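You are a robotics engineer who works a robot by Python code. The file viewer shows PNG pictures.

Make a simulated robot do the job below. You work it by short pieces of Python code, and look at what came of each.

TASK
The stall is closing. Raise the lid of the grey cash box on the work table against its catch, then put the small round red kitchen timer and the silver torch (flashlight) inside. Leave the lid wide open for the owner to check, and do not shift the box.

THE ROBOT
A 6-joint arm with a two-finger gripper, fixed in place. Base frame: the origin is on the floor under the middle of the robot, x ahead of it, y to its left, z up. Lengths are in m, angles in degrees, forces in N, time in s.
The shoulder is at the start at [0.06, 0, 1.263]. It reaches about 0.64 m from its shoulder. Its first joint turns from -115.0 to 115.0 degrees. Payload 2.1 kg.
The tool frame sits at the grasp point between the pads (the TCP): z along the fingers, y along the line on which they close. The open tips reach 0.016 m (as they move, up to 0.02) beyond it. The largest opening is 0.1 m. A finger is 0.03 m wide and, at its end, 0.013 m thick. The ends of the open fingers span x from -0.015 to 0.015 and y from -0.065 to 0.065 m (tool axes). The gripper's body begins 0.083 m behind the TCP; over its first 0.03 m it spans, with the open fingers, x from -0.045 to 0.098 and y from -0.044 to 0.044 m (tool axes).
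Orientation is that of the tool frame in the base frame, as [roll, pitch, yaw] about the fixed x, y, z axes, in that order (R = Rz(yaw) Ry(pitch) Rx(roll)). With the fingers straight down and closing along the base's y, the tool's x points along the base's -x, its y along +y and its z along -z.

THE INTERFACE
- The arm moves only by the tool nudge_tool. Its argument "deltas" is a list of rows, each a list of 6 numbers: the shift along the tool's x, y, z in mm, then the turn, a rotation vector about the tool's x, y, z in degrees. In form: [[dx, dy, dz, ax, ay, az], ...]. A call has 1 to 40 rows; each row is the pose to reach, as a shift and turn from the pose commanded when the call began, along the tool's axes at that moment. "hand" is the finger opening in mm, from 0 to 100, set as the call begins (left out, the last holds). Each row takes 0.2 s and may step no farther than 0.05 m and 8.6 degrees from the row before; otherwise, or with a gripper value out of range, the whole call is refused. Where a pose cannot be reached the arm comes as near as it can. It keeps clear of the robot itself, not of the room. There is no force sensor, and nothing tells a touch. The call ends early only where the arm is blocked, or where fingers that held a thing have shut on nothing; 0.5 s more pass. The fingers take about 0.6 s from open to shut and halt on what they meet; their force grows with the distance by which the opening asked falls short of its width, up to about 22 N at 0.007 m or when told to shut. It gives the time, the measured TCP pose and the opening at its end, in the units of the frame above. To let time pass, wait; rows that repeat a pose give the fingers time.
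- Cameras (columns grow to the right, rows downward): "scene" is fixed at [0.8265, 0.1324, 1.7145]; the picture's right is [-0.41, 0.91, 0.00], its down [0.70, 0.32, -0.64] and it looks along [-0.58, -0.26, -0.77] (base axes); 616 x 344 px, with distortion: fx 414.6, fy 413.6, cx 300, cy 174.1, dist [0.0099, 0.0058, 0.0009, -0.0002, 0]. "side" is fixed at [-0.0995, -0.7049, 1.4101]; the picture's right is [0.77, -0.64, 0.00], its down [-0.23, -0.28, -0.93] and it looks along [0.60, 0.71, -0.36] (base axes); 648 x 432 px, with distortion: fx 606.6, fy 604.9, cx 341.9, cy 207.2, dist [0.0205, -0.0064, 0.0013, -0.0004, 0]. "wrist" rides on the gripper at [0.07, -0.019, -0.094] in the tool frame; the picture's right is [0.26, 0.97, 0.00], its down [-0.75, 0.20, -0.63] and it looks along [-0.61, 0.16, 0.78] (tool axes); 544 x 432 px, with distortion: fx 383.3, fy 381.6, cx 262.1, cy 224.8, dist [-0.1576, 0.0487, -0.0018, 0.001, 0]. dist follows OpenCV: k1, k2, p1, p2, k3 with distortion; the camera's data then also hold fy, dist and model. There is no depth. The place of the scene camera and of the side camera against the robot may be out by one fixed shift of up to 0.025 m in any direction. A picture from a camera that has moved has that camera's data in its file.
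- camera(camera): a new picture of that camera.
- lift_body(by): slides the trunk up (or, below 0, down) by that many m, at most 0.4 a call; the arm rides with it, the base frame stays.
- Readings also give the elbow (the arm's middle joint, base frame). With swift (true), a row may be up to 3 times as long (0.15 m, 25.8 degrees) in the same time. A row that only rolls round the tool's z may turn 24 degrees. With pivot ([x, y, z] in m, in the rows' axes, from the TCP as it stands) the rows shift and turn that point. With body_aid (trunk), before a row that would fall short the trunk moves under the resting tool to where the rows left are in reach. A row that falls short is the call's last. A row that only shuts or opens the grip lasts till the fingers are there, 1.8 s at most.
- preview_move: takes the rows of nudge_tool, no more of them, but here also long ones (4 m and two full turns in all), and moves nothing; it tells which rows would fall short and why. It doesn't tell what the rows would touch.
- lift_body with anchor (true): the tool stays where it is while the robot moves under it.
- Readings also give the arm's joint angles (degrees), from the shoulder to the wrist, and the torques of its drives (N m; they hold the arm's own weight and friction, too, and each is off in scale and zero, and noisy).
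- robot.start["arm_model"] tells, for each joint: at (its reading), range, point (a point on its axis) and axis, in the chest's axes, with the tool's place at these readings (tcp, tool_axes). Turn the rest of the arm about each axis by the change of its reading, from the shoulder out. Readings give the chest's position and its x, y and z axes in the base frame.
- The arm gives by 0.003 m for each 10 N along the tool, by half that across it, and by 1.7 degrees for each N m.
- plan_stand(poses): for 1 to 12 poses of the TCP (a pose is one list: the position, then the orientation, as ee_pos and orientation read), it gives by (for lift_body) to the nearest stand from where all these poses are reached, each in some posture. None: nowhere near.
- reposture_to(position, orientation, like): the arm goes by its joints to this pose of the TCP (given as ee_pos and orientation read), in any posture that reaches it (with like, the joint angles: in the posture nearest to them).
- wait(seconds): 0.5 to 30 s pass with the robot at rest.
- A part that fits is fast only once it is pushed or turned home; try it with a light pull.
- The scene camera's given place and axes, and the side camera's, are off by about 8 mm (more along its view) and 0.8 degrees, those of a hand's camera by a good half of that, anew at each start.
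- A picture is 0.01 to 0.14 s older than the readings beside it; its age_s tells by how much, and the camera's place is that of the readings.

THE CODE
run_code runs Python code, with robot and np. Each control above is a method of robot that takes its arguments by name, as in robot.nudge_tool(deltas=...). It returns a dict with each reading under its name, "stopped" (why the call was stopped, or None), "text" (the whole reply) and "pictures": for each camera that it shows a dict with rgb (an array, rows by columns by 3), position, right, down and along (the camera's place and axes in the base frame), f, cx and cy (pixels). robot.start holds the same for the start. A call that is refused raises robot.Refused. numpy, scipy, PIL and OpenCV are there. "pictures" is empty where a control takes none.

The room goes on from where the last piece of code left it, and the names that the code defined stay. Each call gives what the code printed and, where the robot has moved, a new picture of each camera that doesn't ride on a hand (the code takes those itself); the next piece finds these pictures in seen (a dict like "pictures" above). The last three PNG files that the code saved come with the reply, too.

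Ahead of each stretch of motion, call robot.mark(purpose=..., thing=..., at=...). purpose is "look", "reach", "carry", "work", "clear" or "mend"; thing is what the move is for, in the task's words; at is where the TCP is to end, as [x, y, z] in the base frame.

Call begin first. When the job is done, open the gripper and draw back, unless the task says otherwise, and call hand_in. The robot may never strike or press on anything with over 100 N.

Request:
begin()

```text
The code runs in /workdir/runs/start0.
t: 0.0
ee_pos: [0.218, -0.1797, 1.2976]
orientation: [-180.0, 0.0, 179.9]
gripper_width: 0.0999
joint angles: [48.5, 2.1, 0.0, 85.9, 0.0, 92.0, -48.5]
joint torques: [0.06, -4.37, -0.08, -2.77, -0.09, -0.01, -0.06]
elbow: [0.0869, -0.0263, 1.4784]
trunk travel left (down, up): [-0.898, 0.092]
chest position: [0.0006, -0.0004, 1.2625]
chest axes: [[1.0, -0.0002, 0.0], [0.0002, 1.0, -0.0001], [0.0, 0.0001, 1.0]]
at 0 s; pictures: scene, side
```

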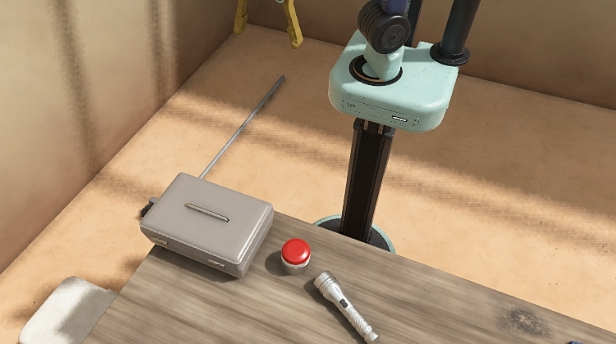

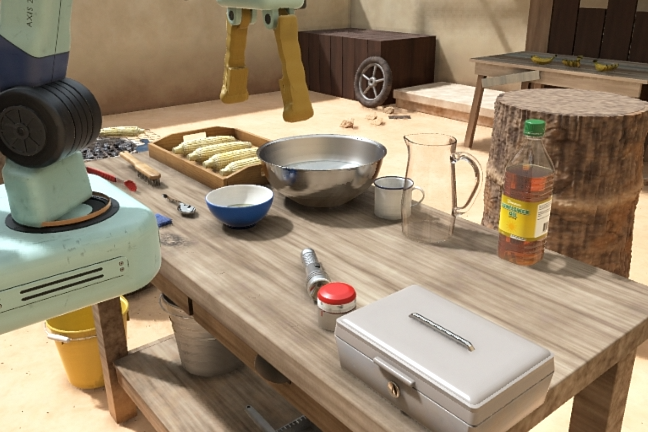

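```python
from PIL import Image
import cv2
print({k:v for k,v in robot.start.items() if k not in('pictures',)})
P=robot.start['pictures']
for k,v in P.items(): print(k,{a:b for a,b in v.items() if a!='rgb'})
def up(p,name,box=None,s=3):
    im=Image.fromarray(p['rgb'])
    if box: im=im.crop(box)
    im.resize((im.width*s,im.height*s),Image.BICUBIC).save(name)
up(P['scene'],'a.png',(110,150,410,344),5)
up(P['side'],'b.png',(280,230,580,432),5)
w=robot.camera(camera='wrist')
print(w['text'])
up(w['pictures']['wrist'],'c.png',None,2)
```

```text
{'stopped': None, 'text': 't: 0.0\nee_pos: [0.218, -0.1797, 1.2976]\norientation: [-180.0, 0.0, 179.9]\ngripper_width: 0.0999\njoint angles: [48.5, 2.1, 0.0, 85.9, 0.0, 92.0, -48.5]\njoint torques: [0.06, -4.37, -0.08, -2.77, -0.09, -0.01, -0.06]\nelbow: [0.0869, -0.0263, 1.4784]\ntrunk travel left (down, up): [-0.898, 0.092]\nchest position: [0.0006, -0.0004, 1.2625]\nchest axes: [[1.0, -0.0002, 0.0], [0.0002, 1.0, -0.0001], [0.0, 0.0001, 1.0]]', 't': 0.0, 'ee_pos': [0.218, -0.1797, 1.2976], 'orientation': [-180.0, 0.0, 179.9], 'gripper_width': 0.0999, 'joint angles': [48.5, 2.1, 0.0, 85.9, 0.0, 92.0, -48.5], 'joint torques': [0.06, -4.37, -0.08, -2.77, -0.09, -0.01, -0.06], 'elbow': [0.0869, -0.0263, 1.4784], 'trunk travel left (down, up)': [-0.898, 0.092], 'chest position': [0.0006, -0.0004, 1.2625], 'chest axes': [[1.0, -0.0002, 0.0], [0.0002, 1.0, -0.0001], [0.0, 0.0001, 1.0]], 'arm_model': {'at': [48.52, 2.13, 0.0, 85.92, -0.01, 91.96, -48.51], 'range': [[-112.0, 112.0], [-18.0, 155.0], [0.0, 0.0], [2.0, 147.0], [-164.0, 164.0], [-115.0, 115.0], [-172.0, 172.0]], 'point': [[0.06, -0.0001, -0.1], [0.06, -0.0001, 0.0], [0.0616, -0.0019, 0.0655], [0.0852, -0.0286, 0.2172], [0.1273, -0.0762, 0.2494], [0.218, -0.1788, 0.254], [0.218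, -0.1788, 0.184]], 'axis': [[0.0, 0.0001, -1.0], [0.7492, 0.6623, 0.0], [0.0, 0.0, 0.0], [0.7492, 0.6623, 0.0], [0.662, -0.7488, 0.0341], [0.7492, 0.6623, -0.0001], [-0.0001, 0.0, -1.0]], 'slides': [False, False, False, False, False, False, False], 'tcp': [0.218, -0.1788, 0.034], 'tool_axes': [[-1.0, 0.0003, 0.0001], [0.0003, 1.0, 0.0], [-0.0001, 0.0, -1.0]]}}
scene {'position': array([0.8265, 0.1324, 1.7145]), 'right': array([-0.4136,  0.9104,  0.    ]), 'down': array([ 0.702 ,  0.3189, -0.6367]), 'along': array([-0.5797, -0.2634, -0.7711]), 'f': 414.6, 'cx': 300.0, 'cy': 174.1, 'fy': 413.6, 'dist': array([ 0.0099,  0.0058,  0.0009, -0.0002,  0.    ]), 'model': 'radial', 'age_s': 0.086}
wrist {'position': array([ 0.1466, -0.1982,  1.3915]), 'right': array([-2.571e-01,  9.664e-01, -4.000e-04]), 'down': array([0.7503, 0.2   , 0.6301]), 'along': array([ 0.609 ,  0.1617, -0.7765]), 'f': 383.3, 'cx': 262.1, 'cy': 224.8, 'fy': 381.6, 'dist': array([-0.1576,  0.0487, -0.0018,  0.001 ,  0.    ]), 'model': 'radial', 'age_s': 0.034}
side {'position': array([-0.0995, -0.7049,  1.4101]), 'right': array([ 0.7655, -0.6435,  0.    ]), 'down': array([-0.2325, -0.2766, -0.9324]), 'along': array([ 0.6   ,  0.7137, -0.3614]), 'f': 606.6, 'cx': 341.9, 'cy': 207.2, 'fy': 604.9, 'dist': array([ 0.0205, -0.0064,  0.0013, -0.0004,  0.    ]), 'model': 'radial', 'age_s': 0.063}
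taken
at 0 s; pictures: a.png, b.png, c.png
```

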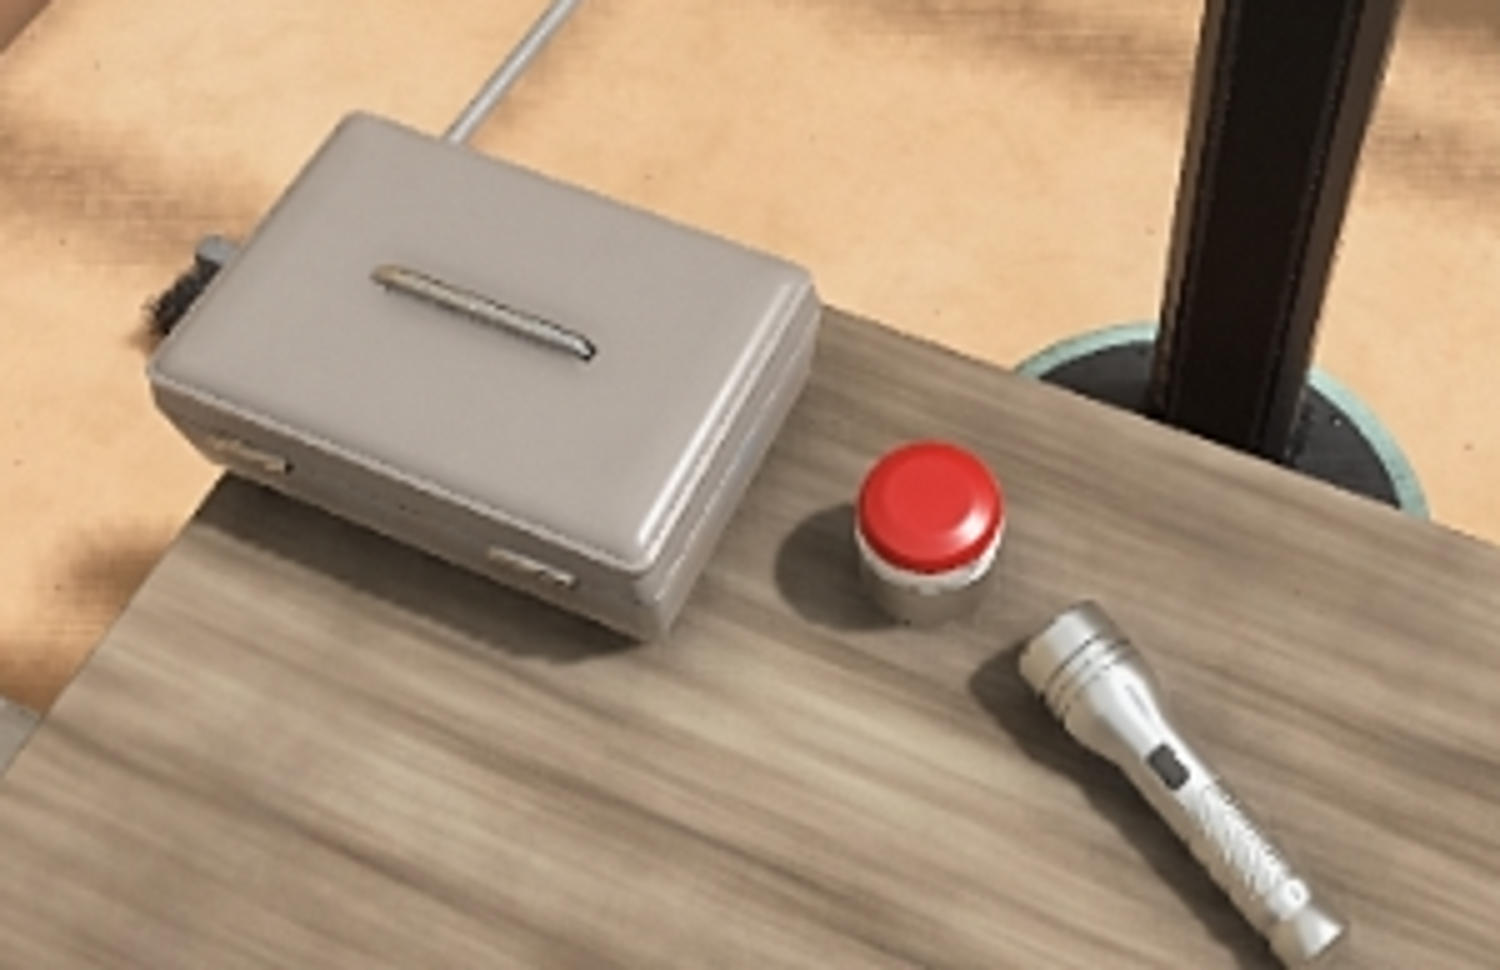

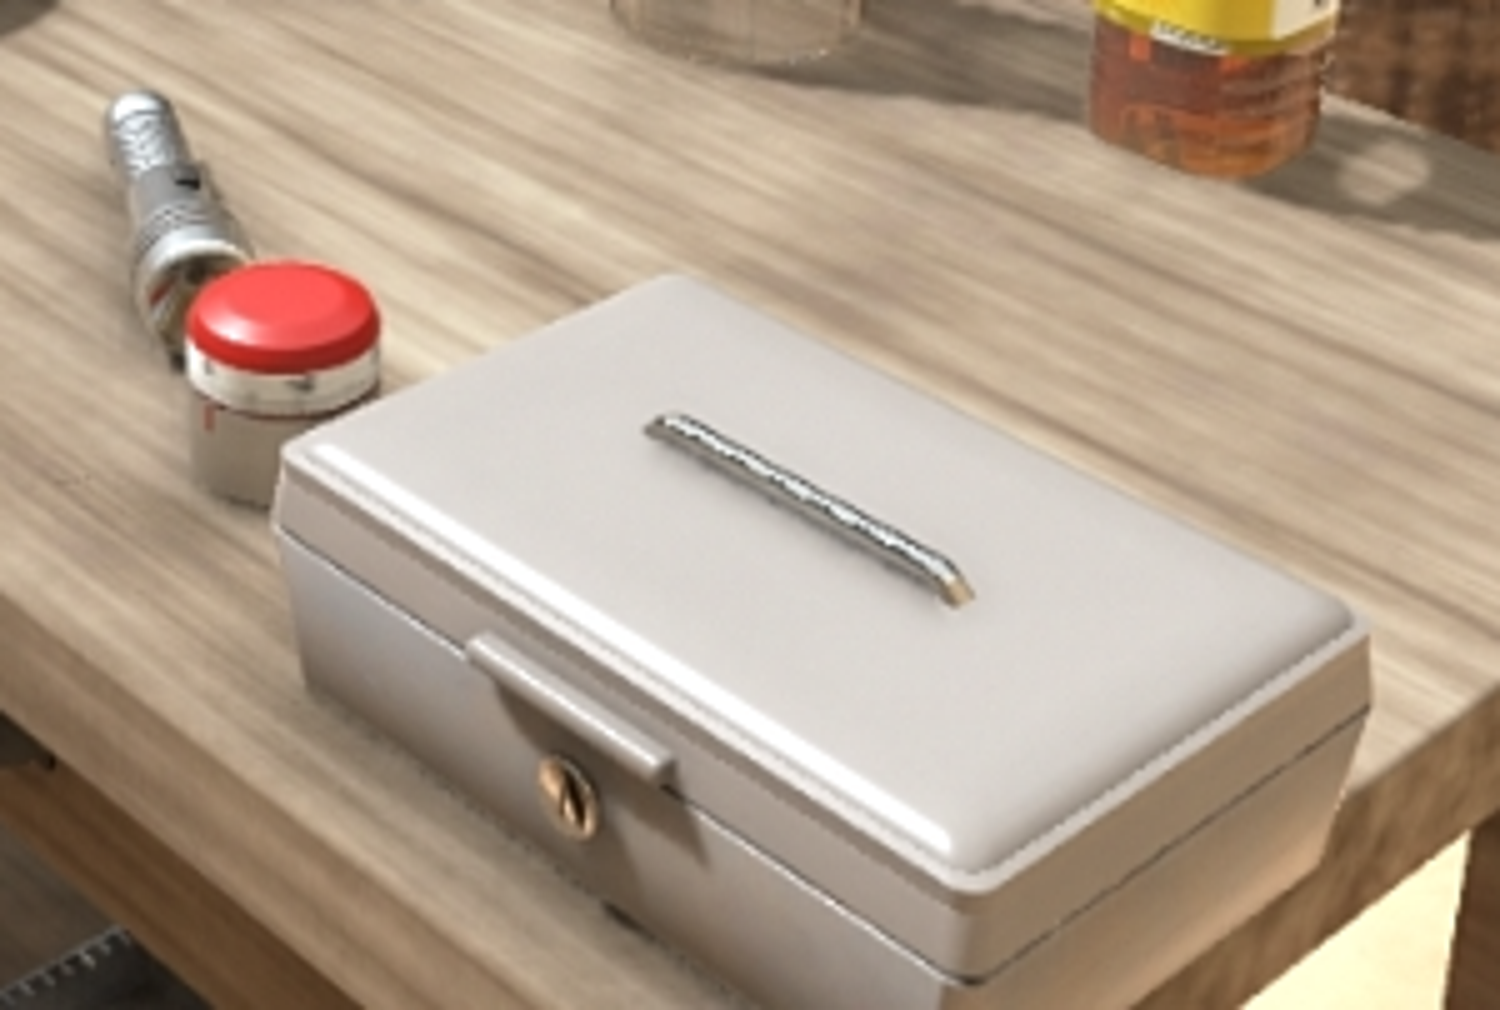

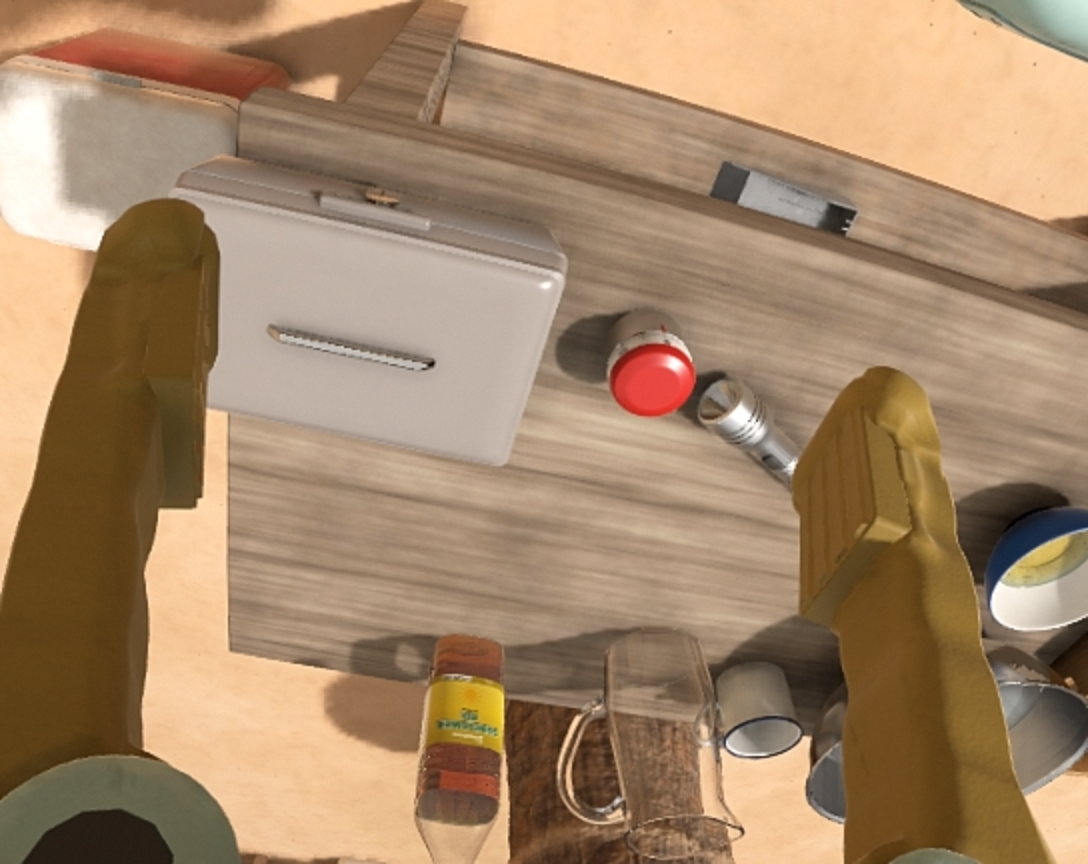

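```python
from scipy.spatial.transform import Rotation as Rot
from scipy.optimize import least_squares
W0=w['pictures']['wrist']
def Kd(p): return np.array([[p['f'],0,p['cx']],[0,p.get('fy',p['f']),p['cy']],[0,0,1]]), np.array(p['dist'])
def Rc(p): return np.array([p['right'],p['down'],p['along']])
def ray(p,uv):
    K,d=Kd(p)
    n=cv2.undistortPointsIter(np.array([[uv]],float),K,d,None,None,(3,50,1e-9))[0,0]
    v=Rc(p).T@np.array([n[0],n[1],1]); return np.array(p['position']),v/np.linalg.norm(v)
def proj(p,X):
    K,d=Kd(p); X=np.atleast_2d(np.array(X,float))
    c=(X-p['position'])@Rc(p).T
    return cv2.projectPoints(c,np.zeros(3),np.zeros(3),K,d)[0][:,0]
def tri(obs):
    A=np.zeros((3,3));b=np.zeros(3);rs=[ray(p,uv) for p,uv in obs]
    for o,v in rs:
        M=np.eye(3)-np.outer(v,v);A+=M;b+=M@o
    X=np.linalg.solve(A,b)
    return X,[round(float(np.linalg.norm(np.cross(X-o,v)))*1000,1) for o,v in rs]
def onz(p,uv,z):
    o,v=ray(p,uv);return o+v*(z-o[2])/v[2]
def U(uv,off=(0,0),s=1): return ((uv[0]+.5)/s-.5+off[0],(uv[1]+.5)/s-.5+off[1])
sc=lambda *uv:(P['scene'],U(uv,(110,150),5))
sd=lambda *uv:(P['side'],U(uv,(280,230),5))
wr=lambda *uv:(W0,U(uv,(0,0),2))
np.set_printoptions(precision=4,suppress=True)
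F={'FL':[sc(812,274),sd(283,452),wr(564,272)],
'FR':[sc(355,112),sd(968,892)],
'BL':[sc(645,572),sd(672,272),wr(503,466)],
'BR':[sc(148,370),sd(1368,622)],
'hL':[sc(592,355),sd(650,430),wr(434,363)],
'hR':[sc(376,280),sd(962,602),wr(270,329)],
'timer':[sc(930,492),sd(284,298),wr(652,383)],
}
for k,o in F.items(): print(k,*tri(o))
up(W0,'c.png',(60,50,420,260),4)
```

```text
FL [ 0.3578 -0.1358  0.956 ] [12.4, 8.6, 20.1]
FR [ 0.3673 -0.3823  0.9593] [4.4, 4.4]
BL [ 0.5192 -0.1321  0.9555] [9.8, 7.4, 16.5]
BR [ 0.5256 -0.3805  0.9589] [2.5, 2.5]
hL [ 0.4402 -0.2002  0.9606] [12.1, 6.5, 17.8]
hR [ 0.4441 -0.3094  0.9576] [11.7, 5.7, 16.0]
timer [ 0.4297 -0.0471  0.942 ] [10.0, 9.8, 18.9]
at 0 s; pictures: c.png
```

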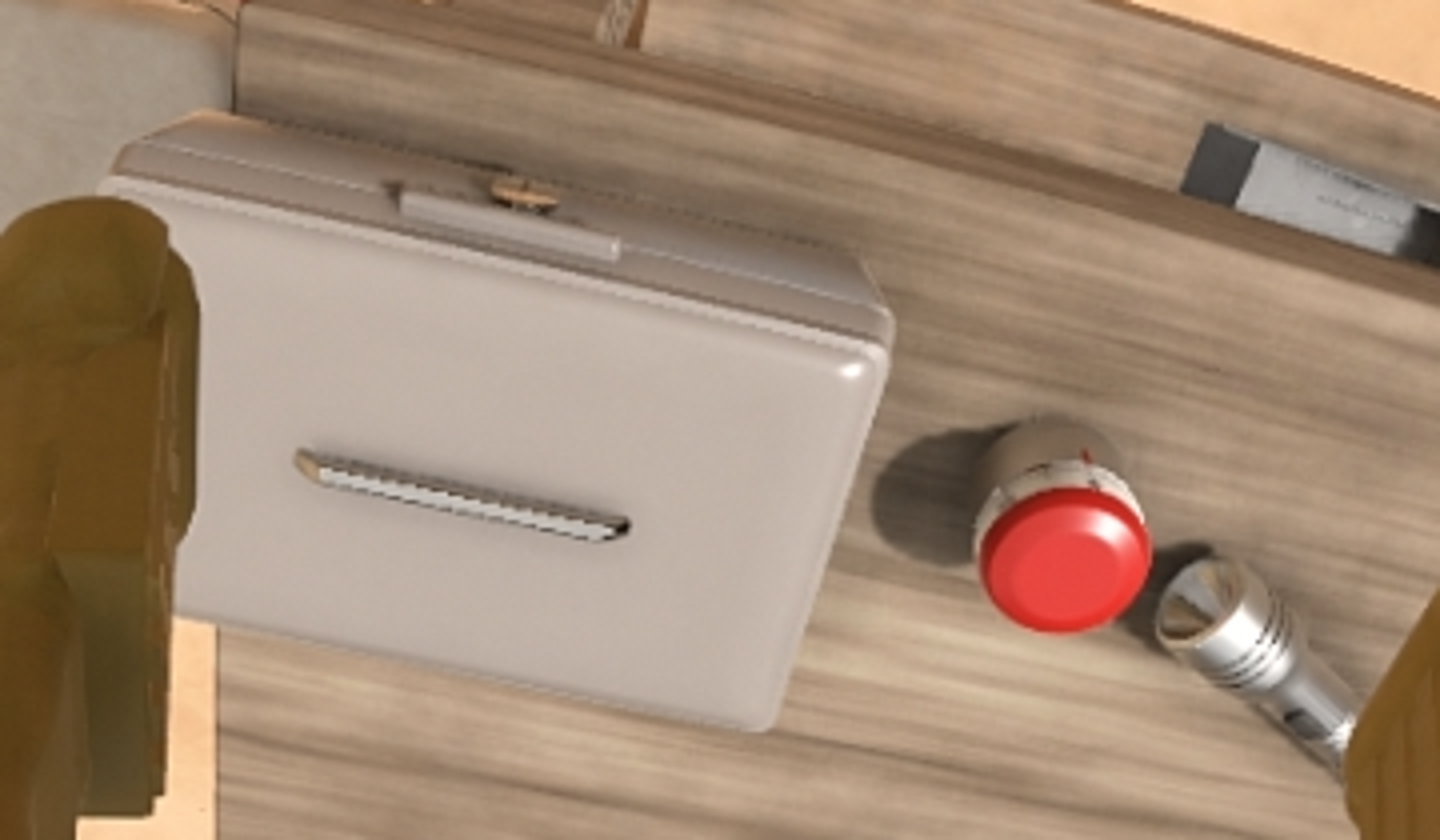

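```python
up(P['side'],'a.png',(190,0,340,140),8)
up(P['side'],'b.png',(325,300,485,432),9)
up(P['scene'],'c.png',(300,0,500,270),4)
```

```text
at 0 s; pictures: a.png, b.png, c.png
```

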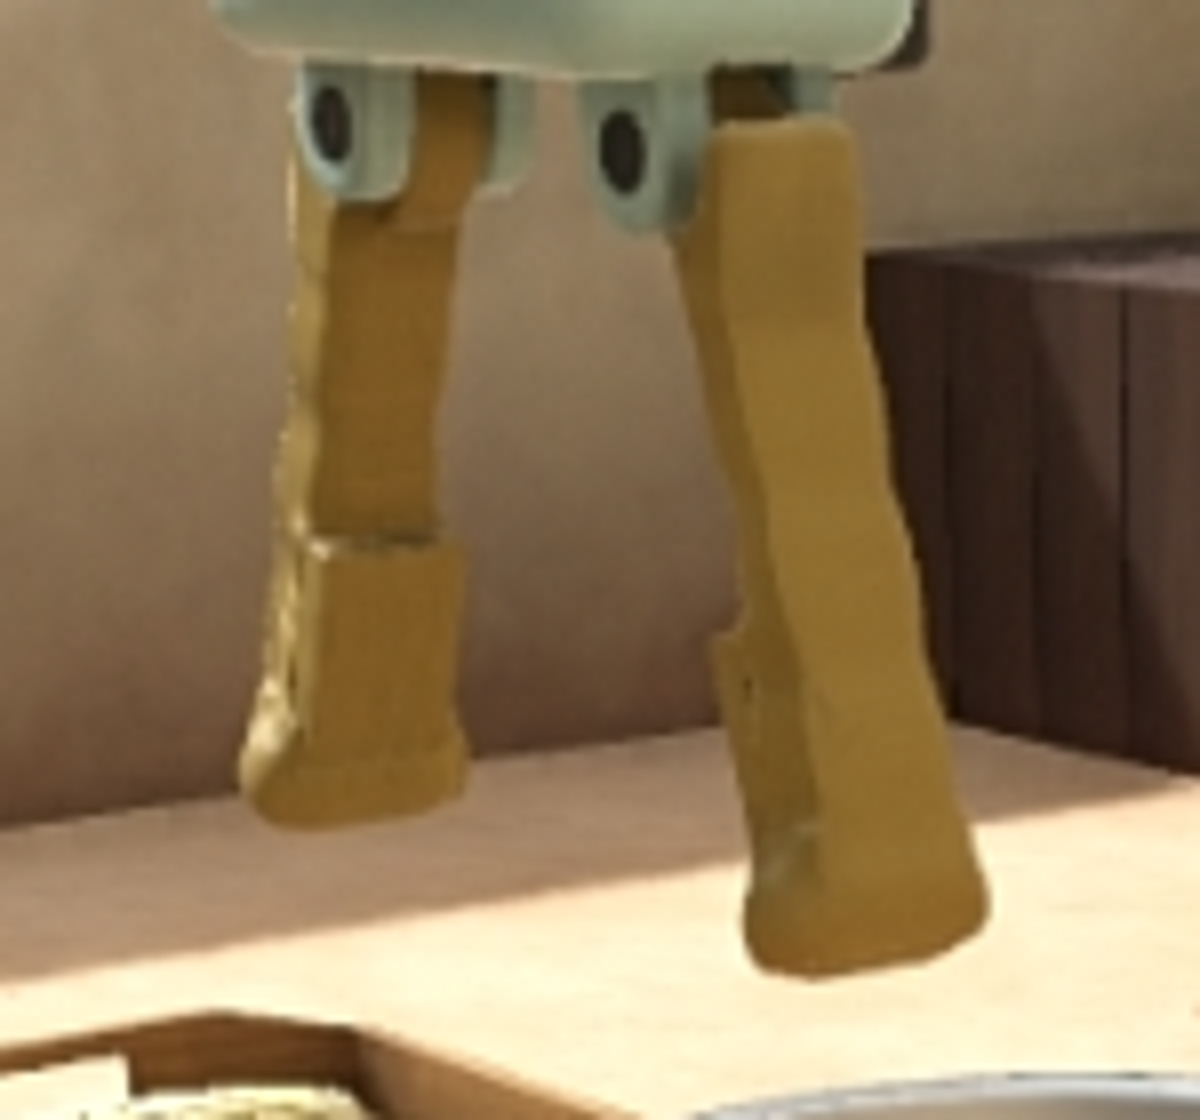

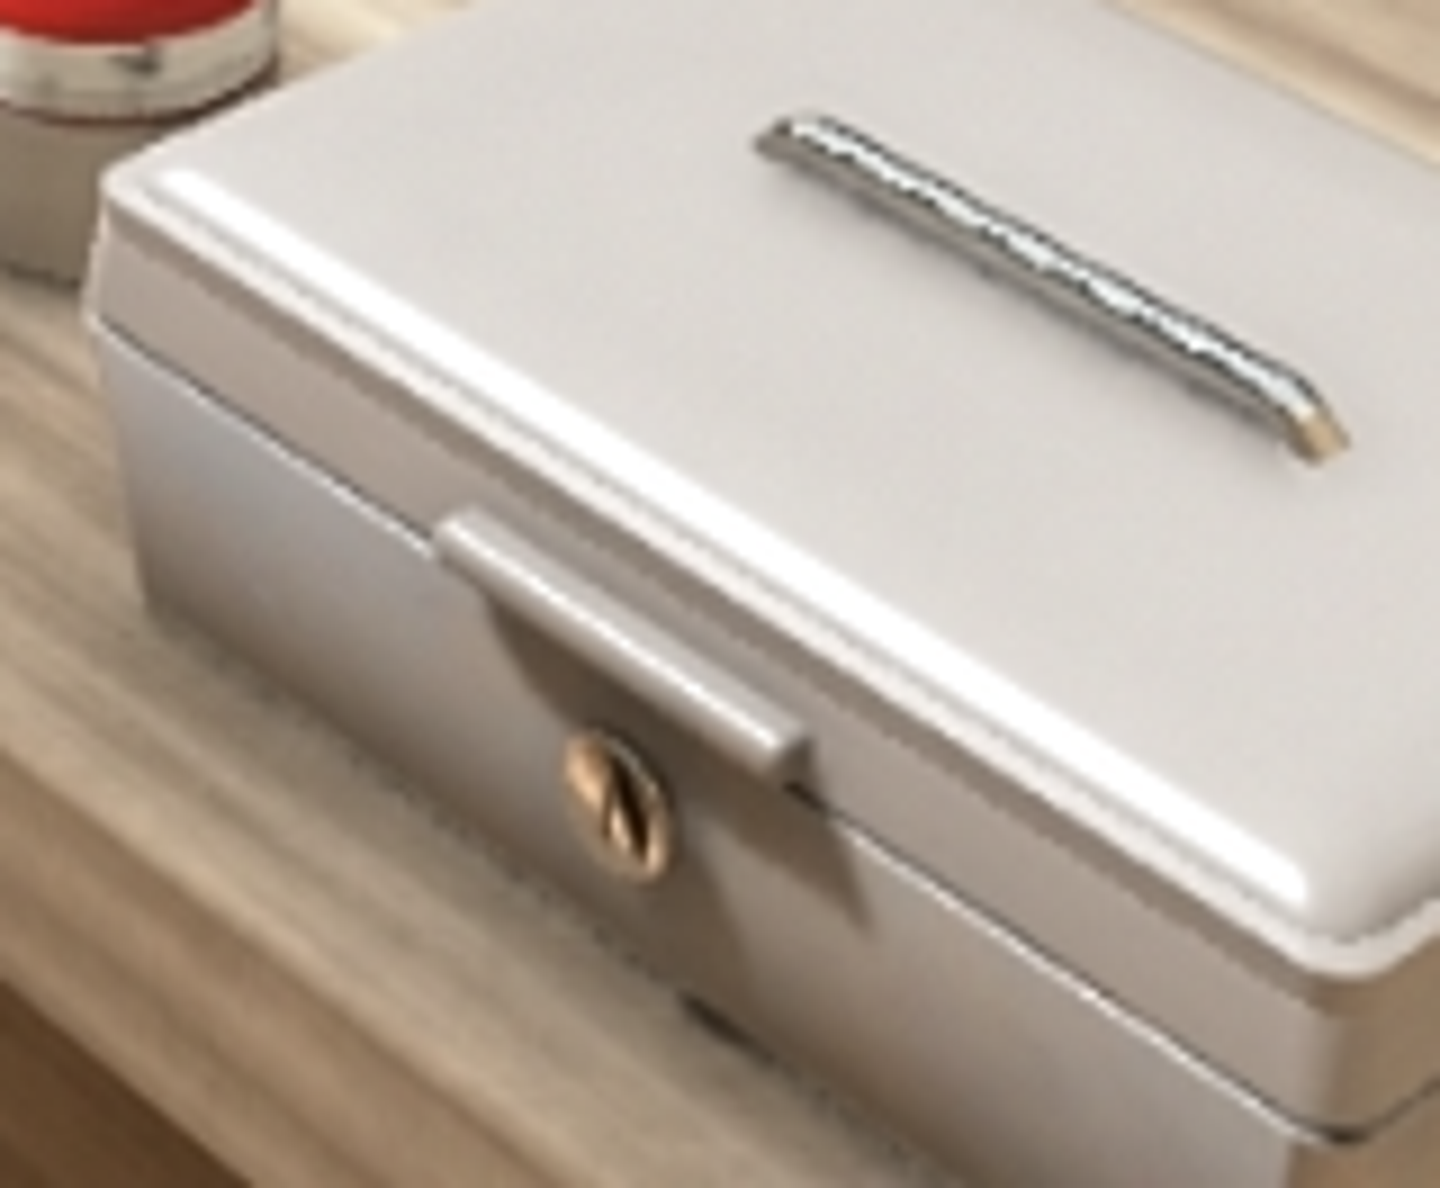

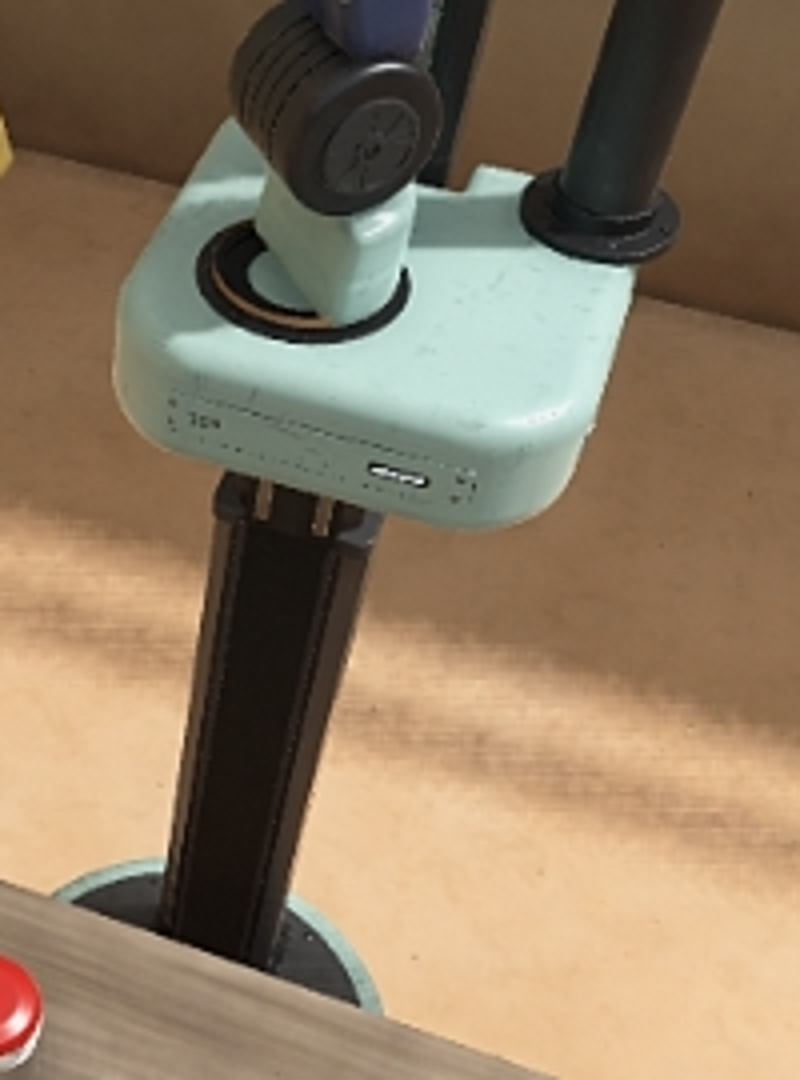

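```python
def Rm(o): return Rot.from_euler('xyz',o,degrees=True).as_matrix()
S0=robot.start
R0=Rm(S0['orientation']);p0=np.array(S0['ee_pos'])
def draw(p,pts,name,box=None,s=3,lines=()):
    im=Image.fromarray(p['rgb']); box=box or (0,0,im.width,im.height)
    im=im.crop(box); im=np.array(im.resize((im.width*s,im.height*s),Image.BICUBIC))
    T=lambda uv:tuple(int(round(a)) for a in ((uv[0]-box[0]+.5)*s-.5,(uv[1]-box[1]+.5)*s-.5))
    for L in lines:
        L=np.array(L); Q=np.concatenate([np.linspace(L[i],L[i+1],12) for i in range(len(L)-1)])
        c=(Q-p['position'])@Rc(p).T; ok=(c[:,2]>0.01)&(np.hypot(c[:,0],c[:,1])<1.3*c[:,2])
        uv=proj(p,Q)
        for i in range(len(uv)-1):
            if ok[i] and ok[i+1]: cv2.line(im,T(uv[i]),T(uv[i+1]),(0,200,255),1,cv2.LINE_AA)
    if len(pts):
        for uv in proj(p,pts): cv2.drawMarker(im,T(uv),(255,0,255),cv2.MARKER_CROSS,12,1)
    Image.fromarray(im).save(name)
tips=[p0+R0@np.array([x,y,0.0095]) for x in(-.0085,0,.0085) for y in(-.058,.058)]
draw(P['side'],tips,'a.png',(190,0,340,140),6)
draw(W0,tips,'b.png',None,2)
ax=np.array([0.7492,0.6623,0]);sh=np.array([0.0606,-0.0005,1.2625])
print(proj(P['scene'],[sh+ax*d for d in(0,.03,.04,.05)]), U((372,150),(300,0),4))
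print(proj(P['side'],[sh-ax*d for d in(0,.03,.04,.05)]))
draw(P['side'],[sh-ax*d for d in(0,.03,.04,.05)],'c.png',(0,60,180,340),4)
```

```text
[[398.1964  27.9166]
 [404.9196  35.9353]
 [407.2289  38.6888]
 [409.5736  41.484 ]] (392.625, 37.125)
[[ 32.5885 119.362 ]
 [ 14.3967 125.8805]
 [  7.9628 128.1852]
 [  1.3297 130.5609]]
at 0 s; pictures: a.png, b.png, c.png
```

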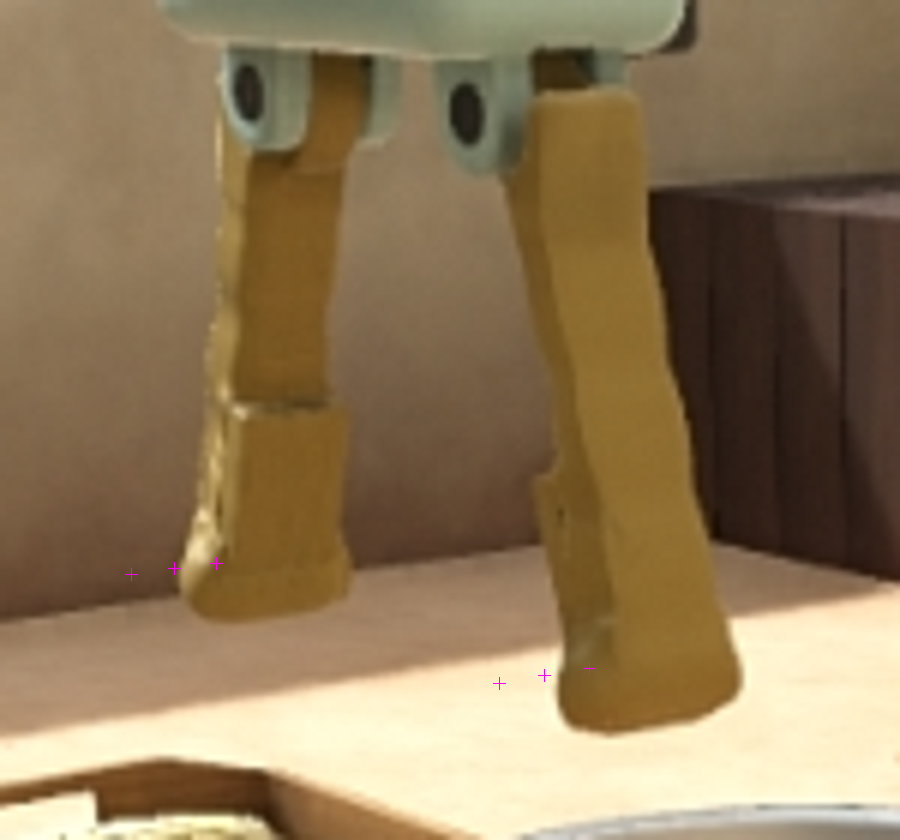

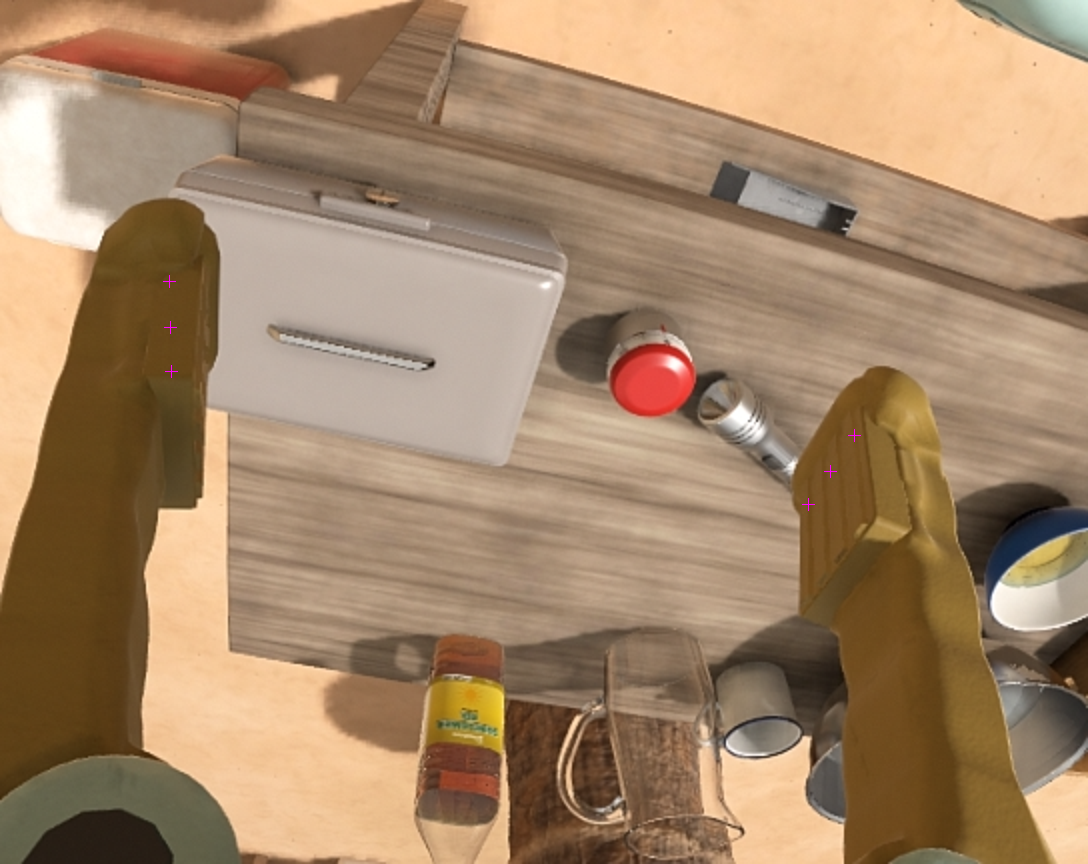

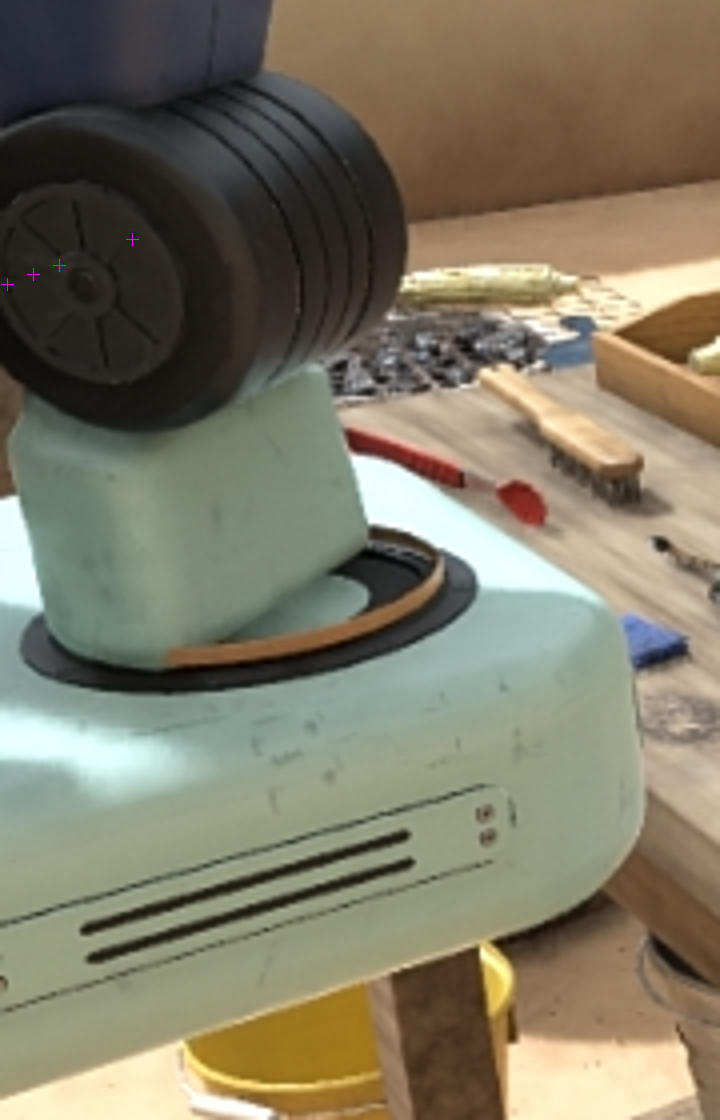

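```python
def upe(p,name,box,s,lo=None,hi=None):
    a=p['rgb'][box[1]:box[3],box[0]:box[2]].astype(float)
    lo=np.percentile(a,1) if lo is None else lo; hi=np.percentile(a,99) if hi is None else hi
    a=np.clip((a-lo)/(hi-lo),0,1)*255
    im=Image.fromarray(a.astype(np.uint8)); im.resize((im.width*s,im.height*s),Image.BICUBIC).save(name)
upe(W0,'a.png',(10,85,140,270),6,20,150)
upe(W0,'b.png',(380,170,510,330),6,30,190)
```

```text
at 0 s; pictures: a.png, b.png
```

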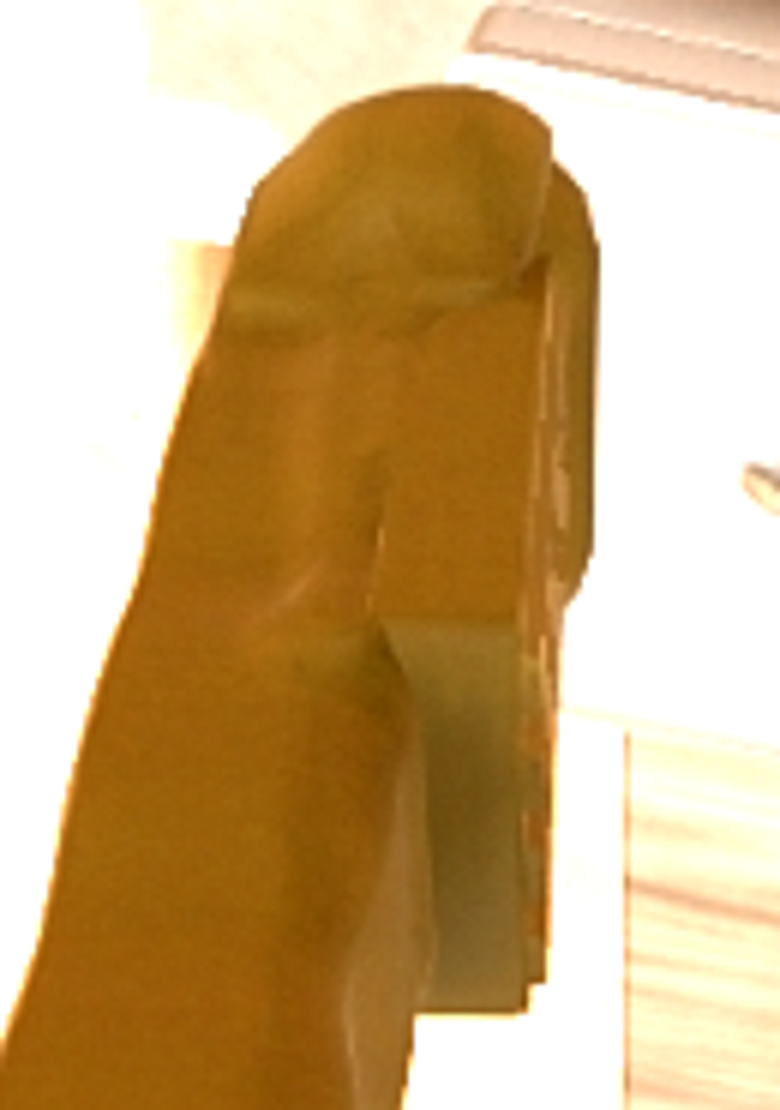

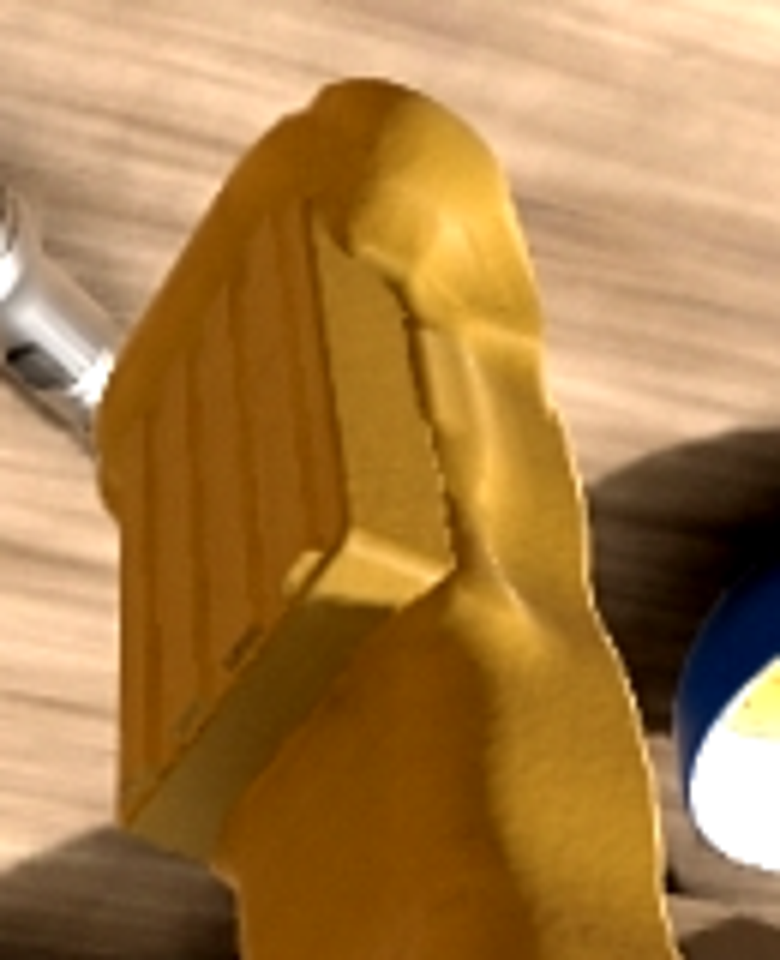

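```python
camT=R0.T@(W0['position']-p0); camR=Rc(W0)@R0
print(camT,camR)
# views: name -> (kind, picture, tcp pos, tcp rot)
V={'sc':('scene',P['scene'],p0,R0),'sd':('side',P['side'],p0,R0),'w0':('wrist',W0,p0,R0)}
def corr(view,c):
    kind,p,tp,tR=view; q=dict(p)
    if kind=='wrist':
        dt,dr=c[15:18],c[18:21]; R=Rc(p); q['position']=p['position']+R.T@dt
    else:
        i=3 if kind=='scene' else 9; dt,dr=c[i:i+3],c[i+3:i+6]; R=Rc(p); q['position']=p['position']+R.T@dt+c[:3]
    R=Rot.from_rotvec(dr).as_matrix()@R; q['right'],q['down'],q['along']=R
    return q
s5=lambda *uv:('sc',U(uv,(110,150),5)); d5=lambda *uv:('sd',U(uv,(280,230),5)); d9=lambda *uv:('sd',U(uv,(325,300),9))
w4=lambda *uv:('w0',U(uv,(60,50),4)); w2=lambda *uv:('w0',U(uv,(0,0),2)); d8=lambda *uv:('sd',U(uv,(190,0),8))
OBS={'FL':[s5(810,274),d9(105,188),w4(886,352)],
'FR':[s5(355,112),d9(1350,975),w4(102,180)],
'BL':[s5(643,572),d5(672,272),w4(768,727)],
'BR':[s5(148,370),d5(1368,622)],
'hL':[s5(593,356),d9(768,140),w4(630,525)],
'hR':[s5(374,279),d9(1333,452),w4(298,458)],
'timer':[s5(930,492),d5(284,298),w4(1065,572)],
'seamFL':[s5(822,305),d9(88,312),w4(892,315)],
'seamFR':[d9(1345,1140),w4(125,147)],
'botFL':[d9(148,608),w4(858,256)],
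'lipL':[d9(440,532),w4(619,243)],
'lipR':[d9(778,752),w4(401,196)],
'lock':[d9(615,808),w4(524,192)],
'tblBR':[('sd',(647,297))],
}
del OBS['tblBR']
# tool marks: (view,uv), function of params -> tool point
TP0=dict(px=.0105,py=.043,pz=-.018,ty=.058,tz=.0095,tx=.0095,d=.035)
TPs=dict(px=.002,py=.005,pz=.006,ty=.001,tz=.001,tx=.002,d=.01)
wl=lambda *uv:('w0',U(uv,(10,85),6)); wrr=lambda *uv:('w0',U(uv,(380,170),6))
TOBS=[(wl(517,624),lambda t:(t['px'],-t['py'],t['pz']),1),(wl(526,1012),lambda t:(-t['px'],-t['py'],t['pz']),1),
(wrr(351,528),lambda t:(t['px'],t['py'],t['pz']),1),(wrr(122,826),lambda t:(-t['px'],t['py'],t['pz']),1),
(wl(440,190),lambda t:(t['tx'],-t['ty'],t['tz']),3),(wrr(400,175),lambda t:(t['tx'],t['ty'],t['tz']),3),
(d8(312,560),lambda t:(t['px'],t['py'],t['pz']),1),(d8(464,545),lambda t:(-t['px'],t['py'],t['pz']),1),(d8(714,638),lambda t:(t['px'],-t['py'],t['pz']),1),
(d8(355,772),lambda t:(0,t['ty'],t['tz']),1),(d8(867,917),lambda t:(0,-t['ty'],t['tz']),1)]
WOBS=[(('sc',U((372,150),(300,0),4)),lambda t:sh+ax*t['d'],1.5),(('sd',U((86,283),(0,60),4)),lambda t:sh-ax*t['d'],1.5)]
SAMEZ=[('FL','FR'),('FL','BL'),('FL','BR'),('hL','hR'),('seamFL','seamFR'),('lipL','lipR')]
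def BA(verbose=True):
    global C,X,TP
    names=list(OBS); tk=list(TP0)
    X0=[tri([(corr(V[v],C),uv) for v,uv in OBS[n]])[0] for n in names]
    sig=np.r_[[.012]*3,[.005,.005,.008],[.009]*3,[.005,.005,.008],[.009]*3,[.003,.003,.005],[.005]*3]
    def res(x,pr=False):
        c=x[:21]; t=dict(zip(tk,x[21:21+len(tk)])); Xs=dict(zip(names,x[21+len(tk):].reshape(-1,3)))
        cams={v:corr(V[v],c) for v in V}
        r=[c/sig,[(t[k]-TP0[k])/TPs[k] for k in tk]]
        for n in names:
            e=[(proj(cams[v],Xs[n])[0]-uv) for v,uv in OBS[n]]
            r+=[ee/max(0.8,0.0007*cams[v]['f']/np.linalg.norm(Xs[n]-cams[v]['position'])) for ee,(v,uv) in zip(e,OBS[n])]
            if pr: print(n,Xs[n],[(v,round(float(np.linalg.norm(a)),1)) for a,(v,_) in zip(e,OBS[n])])
        for (v,uv),f,s in TOBS:
            e=proj(cams[v],V[v][2]+V[v][3]@np.array(f(t)))[0]-uv; r.append(e/s)
            if pr: print(' tool',v,e.round(1),end='')
        for (v,uv),f,s in WOBS:
            e=proj(cams[v],f(t))[0]-uv; r.append(e/s)
            if pr: print(' world',v,e.round(1),end='')
        r.append([(Xs[a][2]-Xs[b][2])/.0005 for a,b in SAMEZ])
        if pr: return c,t,Xs
        return np.concatenate(r)
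    s=least_squares(res,np.r_[C,[TP0[k] for k in tk],np.ravel(X0)],x_scale=.001,loss='soft_l1',f_scale=2)
    C,TP,X=res(s.x,True); print('\n',C,TP)
    cov=np.linalg.inv(s.jac.T@s.jac); print('sd pt0',np.sqrt(np.diag(cov))[21+len(tk):24+len(tk)])
C=np.zeros(21); BA()
```

```text
[ 0.0714 -0.0186 -0.0939] [[ 0.2588  0.9659  0.0004]
 [-0.7499  0.2013 -0.6301]
 [-0.6087  0.1628  0.7765]]
FL [ 0.3531 -0.1227  0.9588] [('sc', 0.4), ('sd', 0.4), ('w0', 0.5)]
FR [ 0.3541 -0.3621  0.9589] [('sc', 0.1), ('sd', 0.1), ('w0', 0.2)]
BL [ 0.5102 -0.1208  0.9589] [('sc', 0.1), ('sd', 0.2), ('w0', 0.2)]
BR [ 0.5103 -0.3611  0.9588] [('sc', 0.1), ('sd', 0.1)]
hL [ 0.4322 -0.1869  0.9648] [('sc', 0.3), ('sd', 0.3), ('w0', 0.3)]
hR [ 0.4333 -0.296   0.9647] [('sc', 0.7), ('sd', 0.3), ('w0', 0.3)]
timer [ 0.4253 -0.0345  0.9448] [('sc', 0.5), ('sd', 0.3), ('w0', 0.1)]
seamFL [ 0.3514 -0.1199  0.9354] [('sc', 0.1), ('sd', 0.3), ('w0', 0.2)]
seamFR [ 0.3531 -0.3639  0.9354] [('sd', 0.2), ('w0', 0.2)]
botFL [ 0.356  -0.1285  0.8828] [('sd', 0.2), ('w0', 0.2)]
lipL [ 0.3443 -0.2087  0.9458] [('sd', 0.2), ('w0', 0.1)]
lipR [ 0.3448 -0.2753  0.9458] [('sd', 0.3), ('w0', 0.3)]
lock [ 0.3475 -0.2421  0.916 ] [('sd', 0.1), ('w0', 0.1)]
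 tool w0 [ 0.  -0.5] tool w0 [0.1 0. ] tool w0 [-0.1  0.5] tool w0 [0.2 0. ] tool w0 [-0.  -0.3] tool w0 [-1.8  1.1] tool sd [ 0.9 -0.2] tool sd [ 0.  -0.3] tool sd [-0.6  0.5] tool sd [-0.3 -0. ] tool sd [ 0.2 -0.5] world sc [ 0.2 -0. ] world sd [0.6 1. ]
 [-0.0068  0.0143 -0.0022  0.002   0.      0.0027 -0.001  -0.0096 -0.0124
 -0.0002 -0.0007  0.0011 -0.0015  0.0055 -0.006  -0.0019  0.0021  0.0056
  0.0068  0.0024 -0.0025] {'px': np.float64(0.01064298519849331), 'py': np.float64(0.04370769931238823), 'pz': np.float64(-0.020474542660779263), 'ty': np.float64(0.05815597922121476), 'tz': np.float64(0.010025907637189566), 'tx': np.float64(0.011629719878013286), 'd': np.float64(0.04074122539701614)}
sd pt0 [0.0024 0.0019 0.0037]
at 0 s; pictures: none, as the robot has not moved
```

```python
cam=lambda v:corr(V[v],C)
def T3(*obs): return tri([(cam(v),uv) for v,uv in obs])
def onp(o,axis,val):
    a,v=ray(cam(o[0]),o[1]); return a+v*(val-a[axis])/v[axis]
print('seam front', [onp(d9(*u),2,.9354) for u in[(250,432),(425,550),(830,812),(1100,995)]], [onp(w4(*u),2,.9354) for u in[(250,176),(380,211),(630,254),(800,292)]])
print('seam right',[onp(d5(*u),2,.9354) for u in[(1100,897),(1300,757)]])
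print('hinge',[onp(s5(*u),2,.936) for u in[(212,438),(288,465),(492,555),(575,582)]])
print('table corner', T3(w2(238,118),('sd',(400,432))))
print('table BR', T3(w2(230,651),('sd',(648,280))))
print('box bottom BL',[onp(s5(657,640),2,z) for z in(.875,.88)])
print('box bottom front', [onp(d9(*u),2,.88) for u in[(400,790),(700,1010)]],[onp(w4(*u),2,.88) for u in[(350,140),(700,215)]])
print('box bottom front', [onp(d9(*u),2,.875) for u in[(400,790),(700,1010)]],[onp(w4(*u),2,.875) for u in[(350,140),(700,215)]])
for z in(.87,.875,.88,.885):
    print(z,'front edge',[onp(s5(*u),2,z)[0].round(4) for u in[(900,330),(1450,525)]],[onp(d5(*u),2,z)[0].round(4) for u in[(0,590),(400,925)]],[onp(w4(*u),2,z)[0].round(4) for u in[(700,85),(1400,295)]],
     'right edge',[onp(s5(*u),2,z)[1].round(4) for u in[(190,520),(10,765)]],[onp(d5(*u),2,z)[1].round(4) for u in[(1360,790),(1490,690)]],[onp(w4(*u),2,z)[1].round(4) for u in[(236,70),(217,800)]])
up(P['scene'],'a.png',(270,225,400,344),9)
up(P['side'],'b.png',(285,235,375,340),10)
up(W0,'c.png',(285,140,415,260),8)
```

```text
seam front [array([ 0.3495, -0.1613,  0.9354]), array([ 0.3494, -0.2002,  0.9354]), array([ 0.3509, -0.2791,  0.9354]), array([ 0.3507, -0.3268,  0.9354])] [array([ 0.3537, -0.3245,  0.9354]), array([ 0.356 , -0.2833,  0.9354]), array([ 0.3517, -0.2048,  0.9354]), array([ 0.351 , -0.1502,  0.9354])]
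seam right [array([ 0.3987, -0.3648,  0.9354]), array([ 0.4788, -0.365 ,  0.9354])]
hinge [array([ 0.5186, -0.3296,  0.936 ]), array([ 0.5167, -0.2919,  0.936 ]), array([ 0.5188, -0.1898,  0.936 ]), array([ 0.5158, -0.1522,  0.936 ])]
table corner (array([ 0.2955, -0.3226,  0.9413]), [13.9, 13.9])
table BR (array([ 0.8457, -0.3278,  0.9357]), [1.6, 1.6])
box bottom BL [array([ 0.5019, -0.1293,  0.875 ]), array([ 0.5038, -0.1276,  0.88  ])]
box bottom front [array([ 0.3587, -0.1853,  0.88  ]), array([ 0.3582, -0.2495,  0.88  ])] [array([ 0.3577, -0.3064,  0.88  ]), array([ 0.356 , -0.1848,  0.88  ])]
box bottom front [array([ 0.3631, -0.1806,  0.875 ]), array([ 0.3626, -0.2453,  0.875 ])] [array([ 0.3597, -0.3075,  0.875 ]), array([ 0.358 , -0.1847,  0.875 ])]
0.87 front edge [np.float64(0.3104), np.float64(0.3074)] [np.float64(0.3274), np.float64(0.3207)] [np.float64(0.3148), np.float64(0.3213)] right edge [np.float64(-0.3533), np.float64(-0.3514)] [np.float64(-0.3391), np.float64(-0.3378)] [np.float64(-0.3497), np.float64(-0.348)]
0.875 front edge [np.float64(0.3134), np.float64(0.3104)] [np.float64(0.3234), np.float64(0.3168)] [np.float64(0.3132), np.float64(0.3197)] right edge [np.float64(-0.3503), np.float64(-0.3484)] [np.float64(-0.3423), np.float64(-0.3411)] [np.float64(-0.3482), np.float64(-0.3466)]
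0.88 front edge [np.float64(0.3164), np.float64(0.3135)] [np.float64(0.3193), np.float64(0.3128)] [np.float64(0.3116), np.float64(0.3181)] right edge [np.float64(-0.3473), np.float64(-0.3455)] [np.float64(-0.3456), np.float64(-0.3443)] [np.float64(-0.3468), np.float64(-0.3451)]
0.885 front edge [np.float64(0.3194), np.float64(0.3165)] [np.float64(0.3153), np.float64(0.3088)] [np.float64(0.3101), np.float64(0.3164)] right edge [np.float64(-0.3443), np.float64(-0.3425)] [np.float64(-0.3488), np.float64(-0.3476)] [np.float64(-0.3453), np.float64(-0.3437)]
at 0 s; pictures: a.png, b.png, c.png
```

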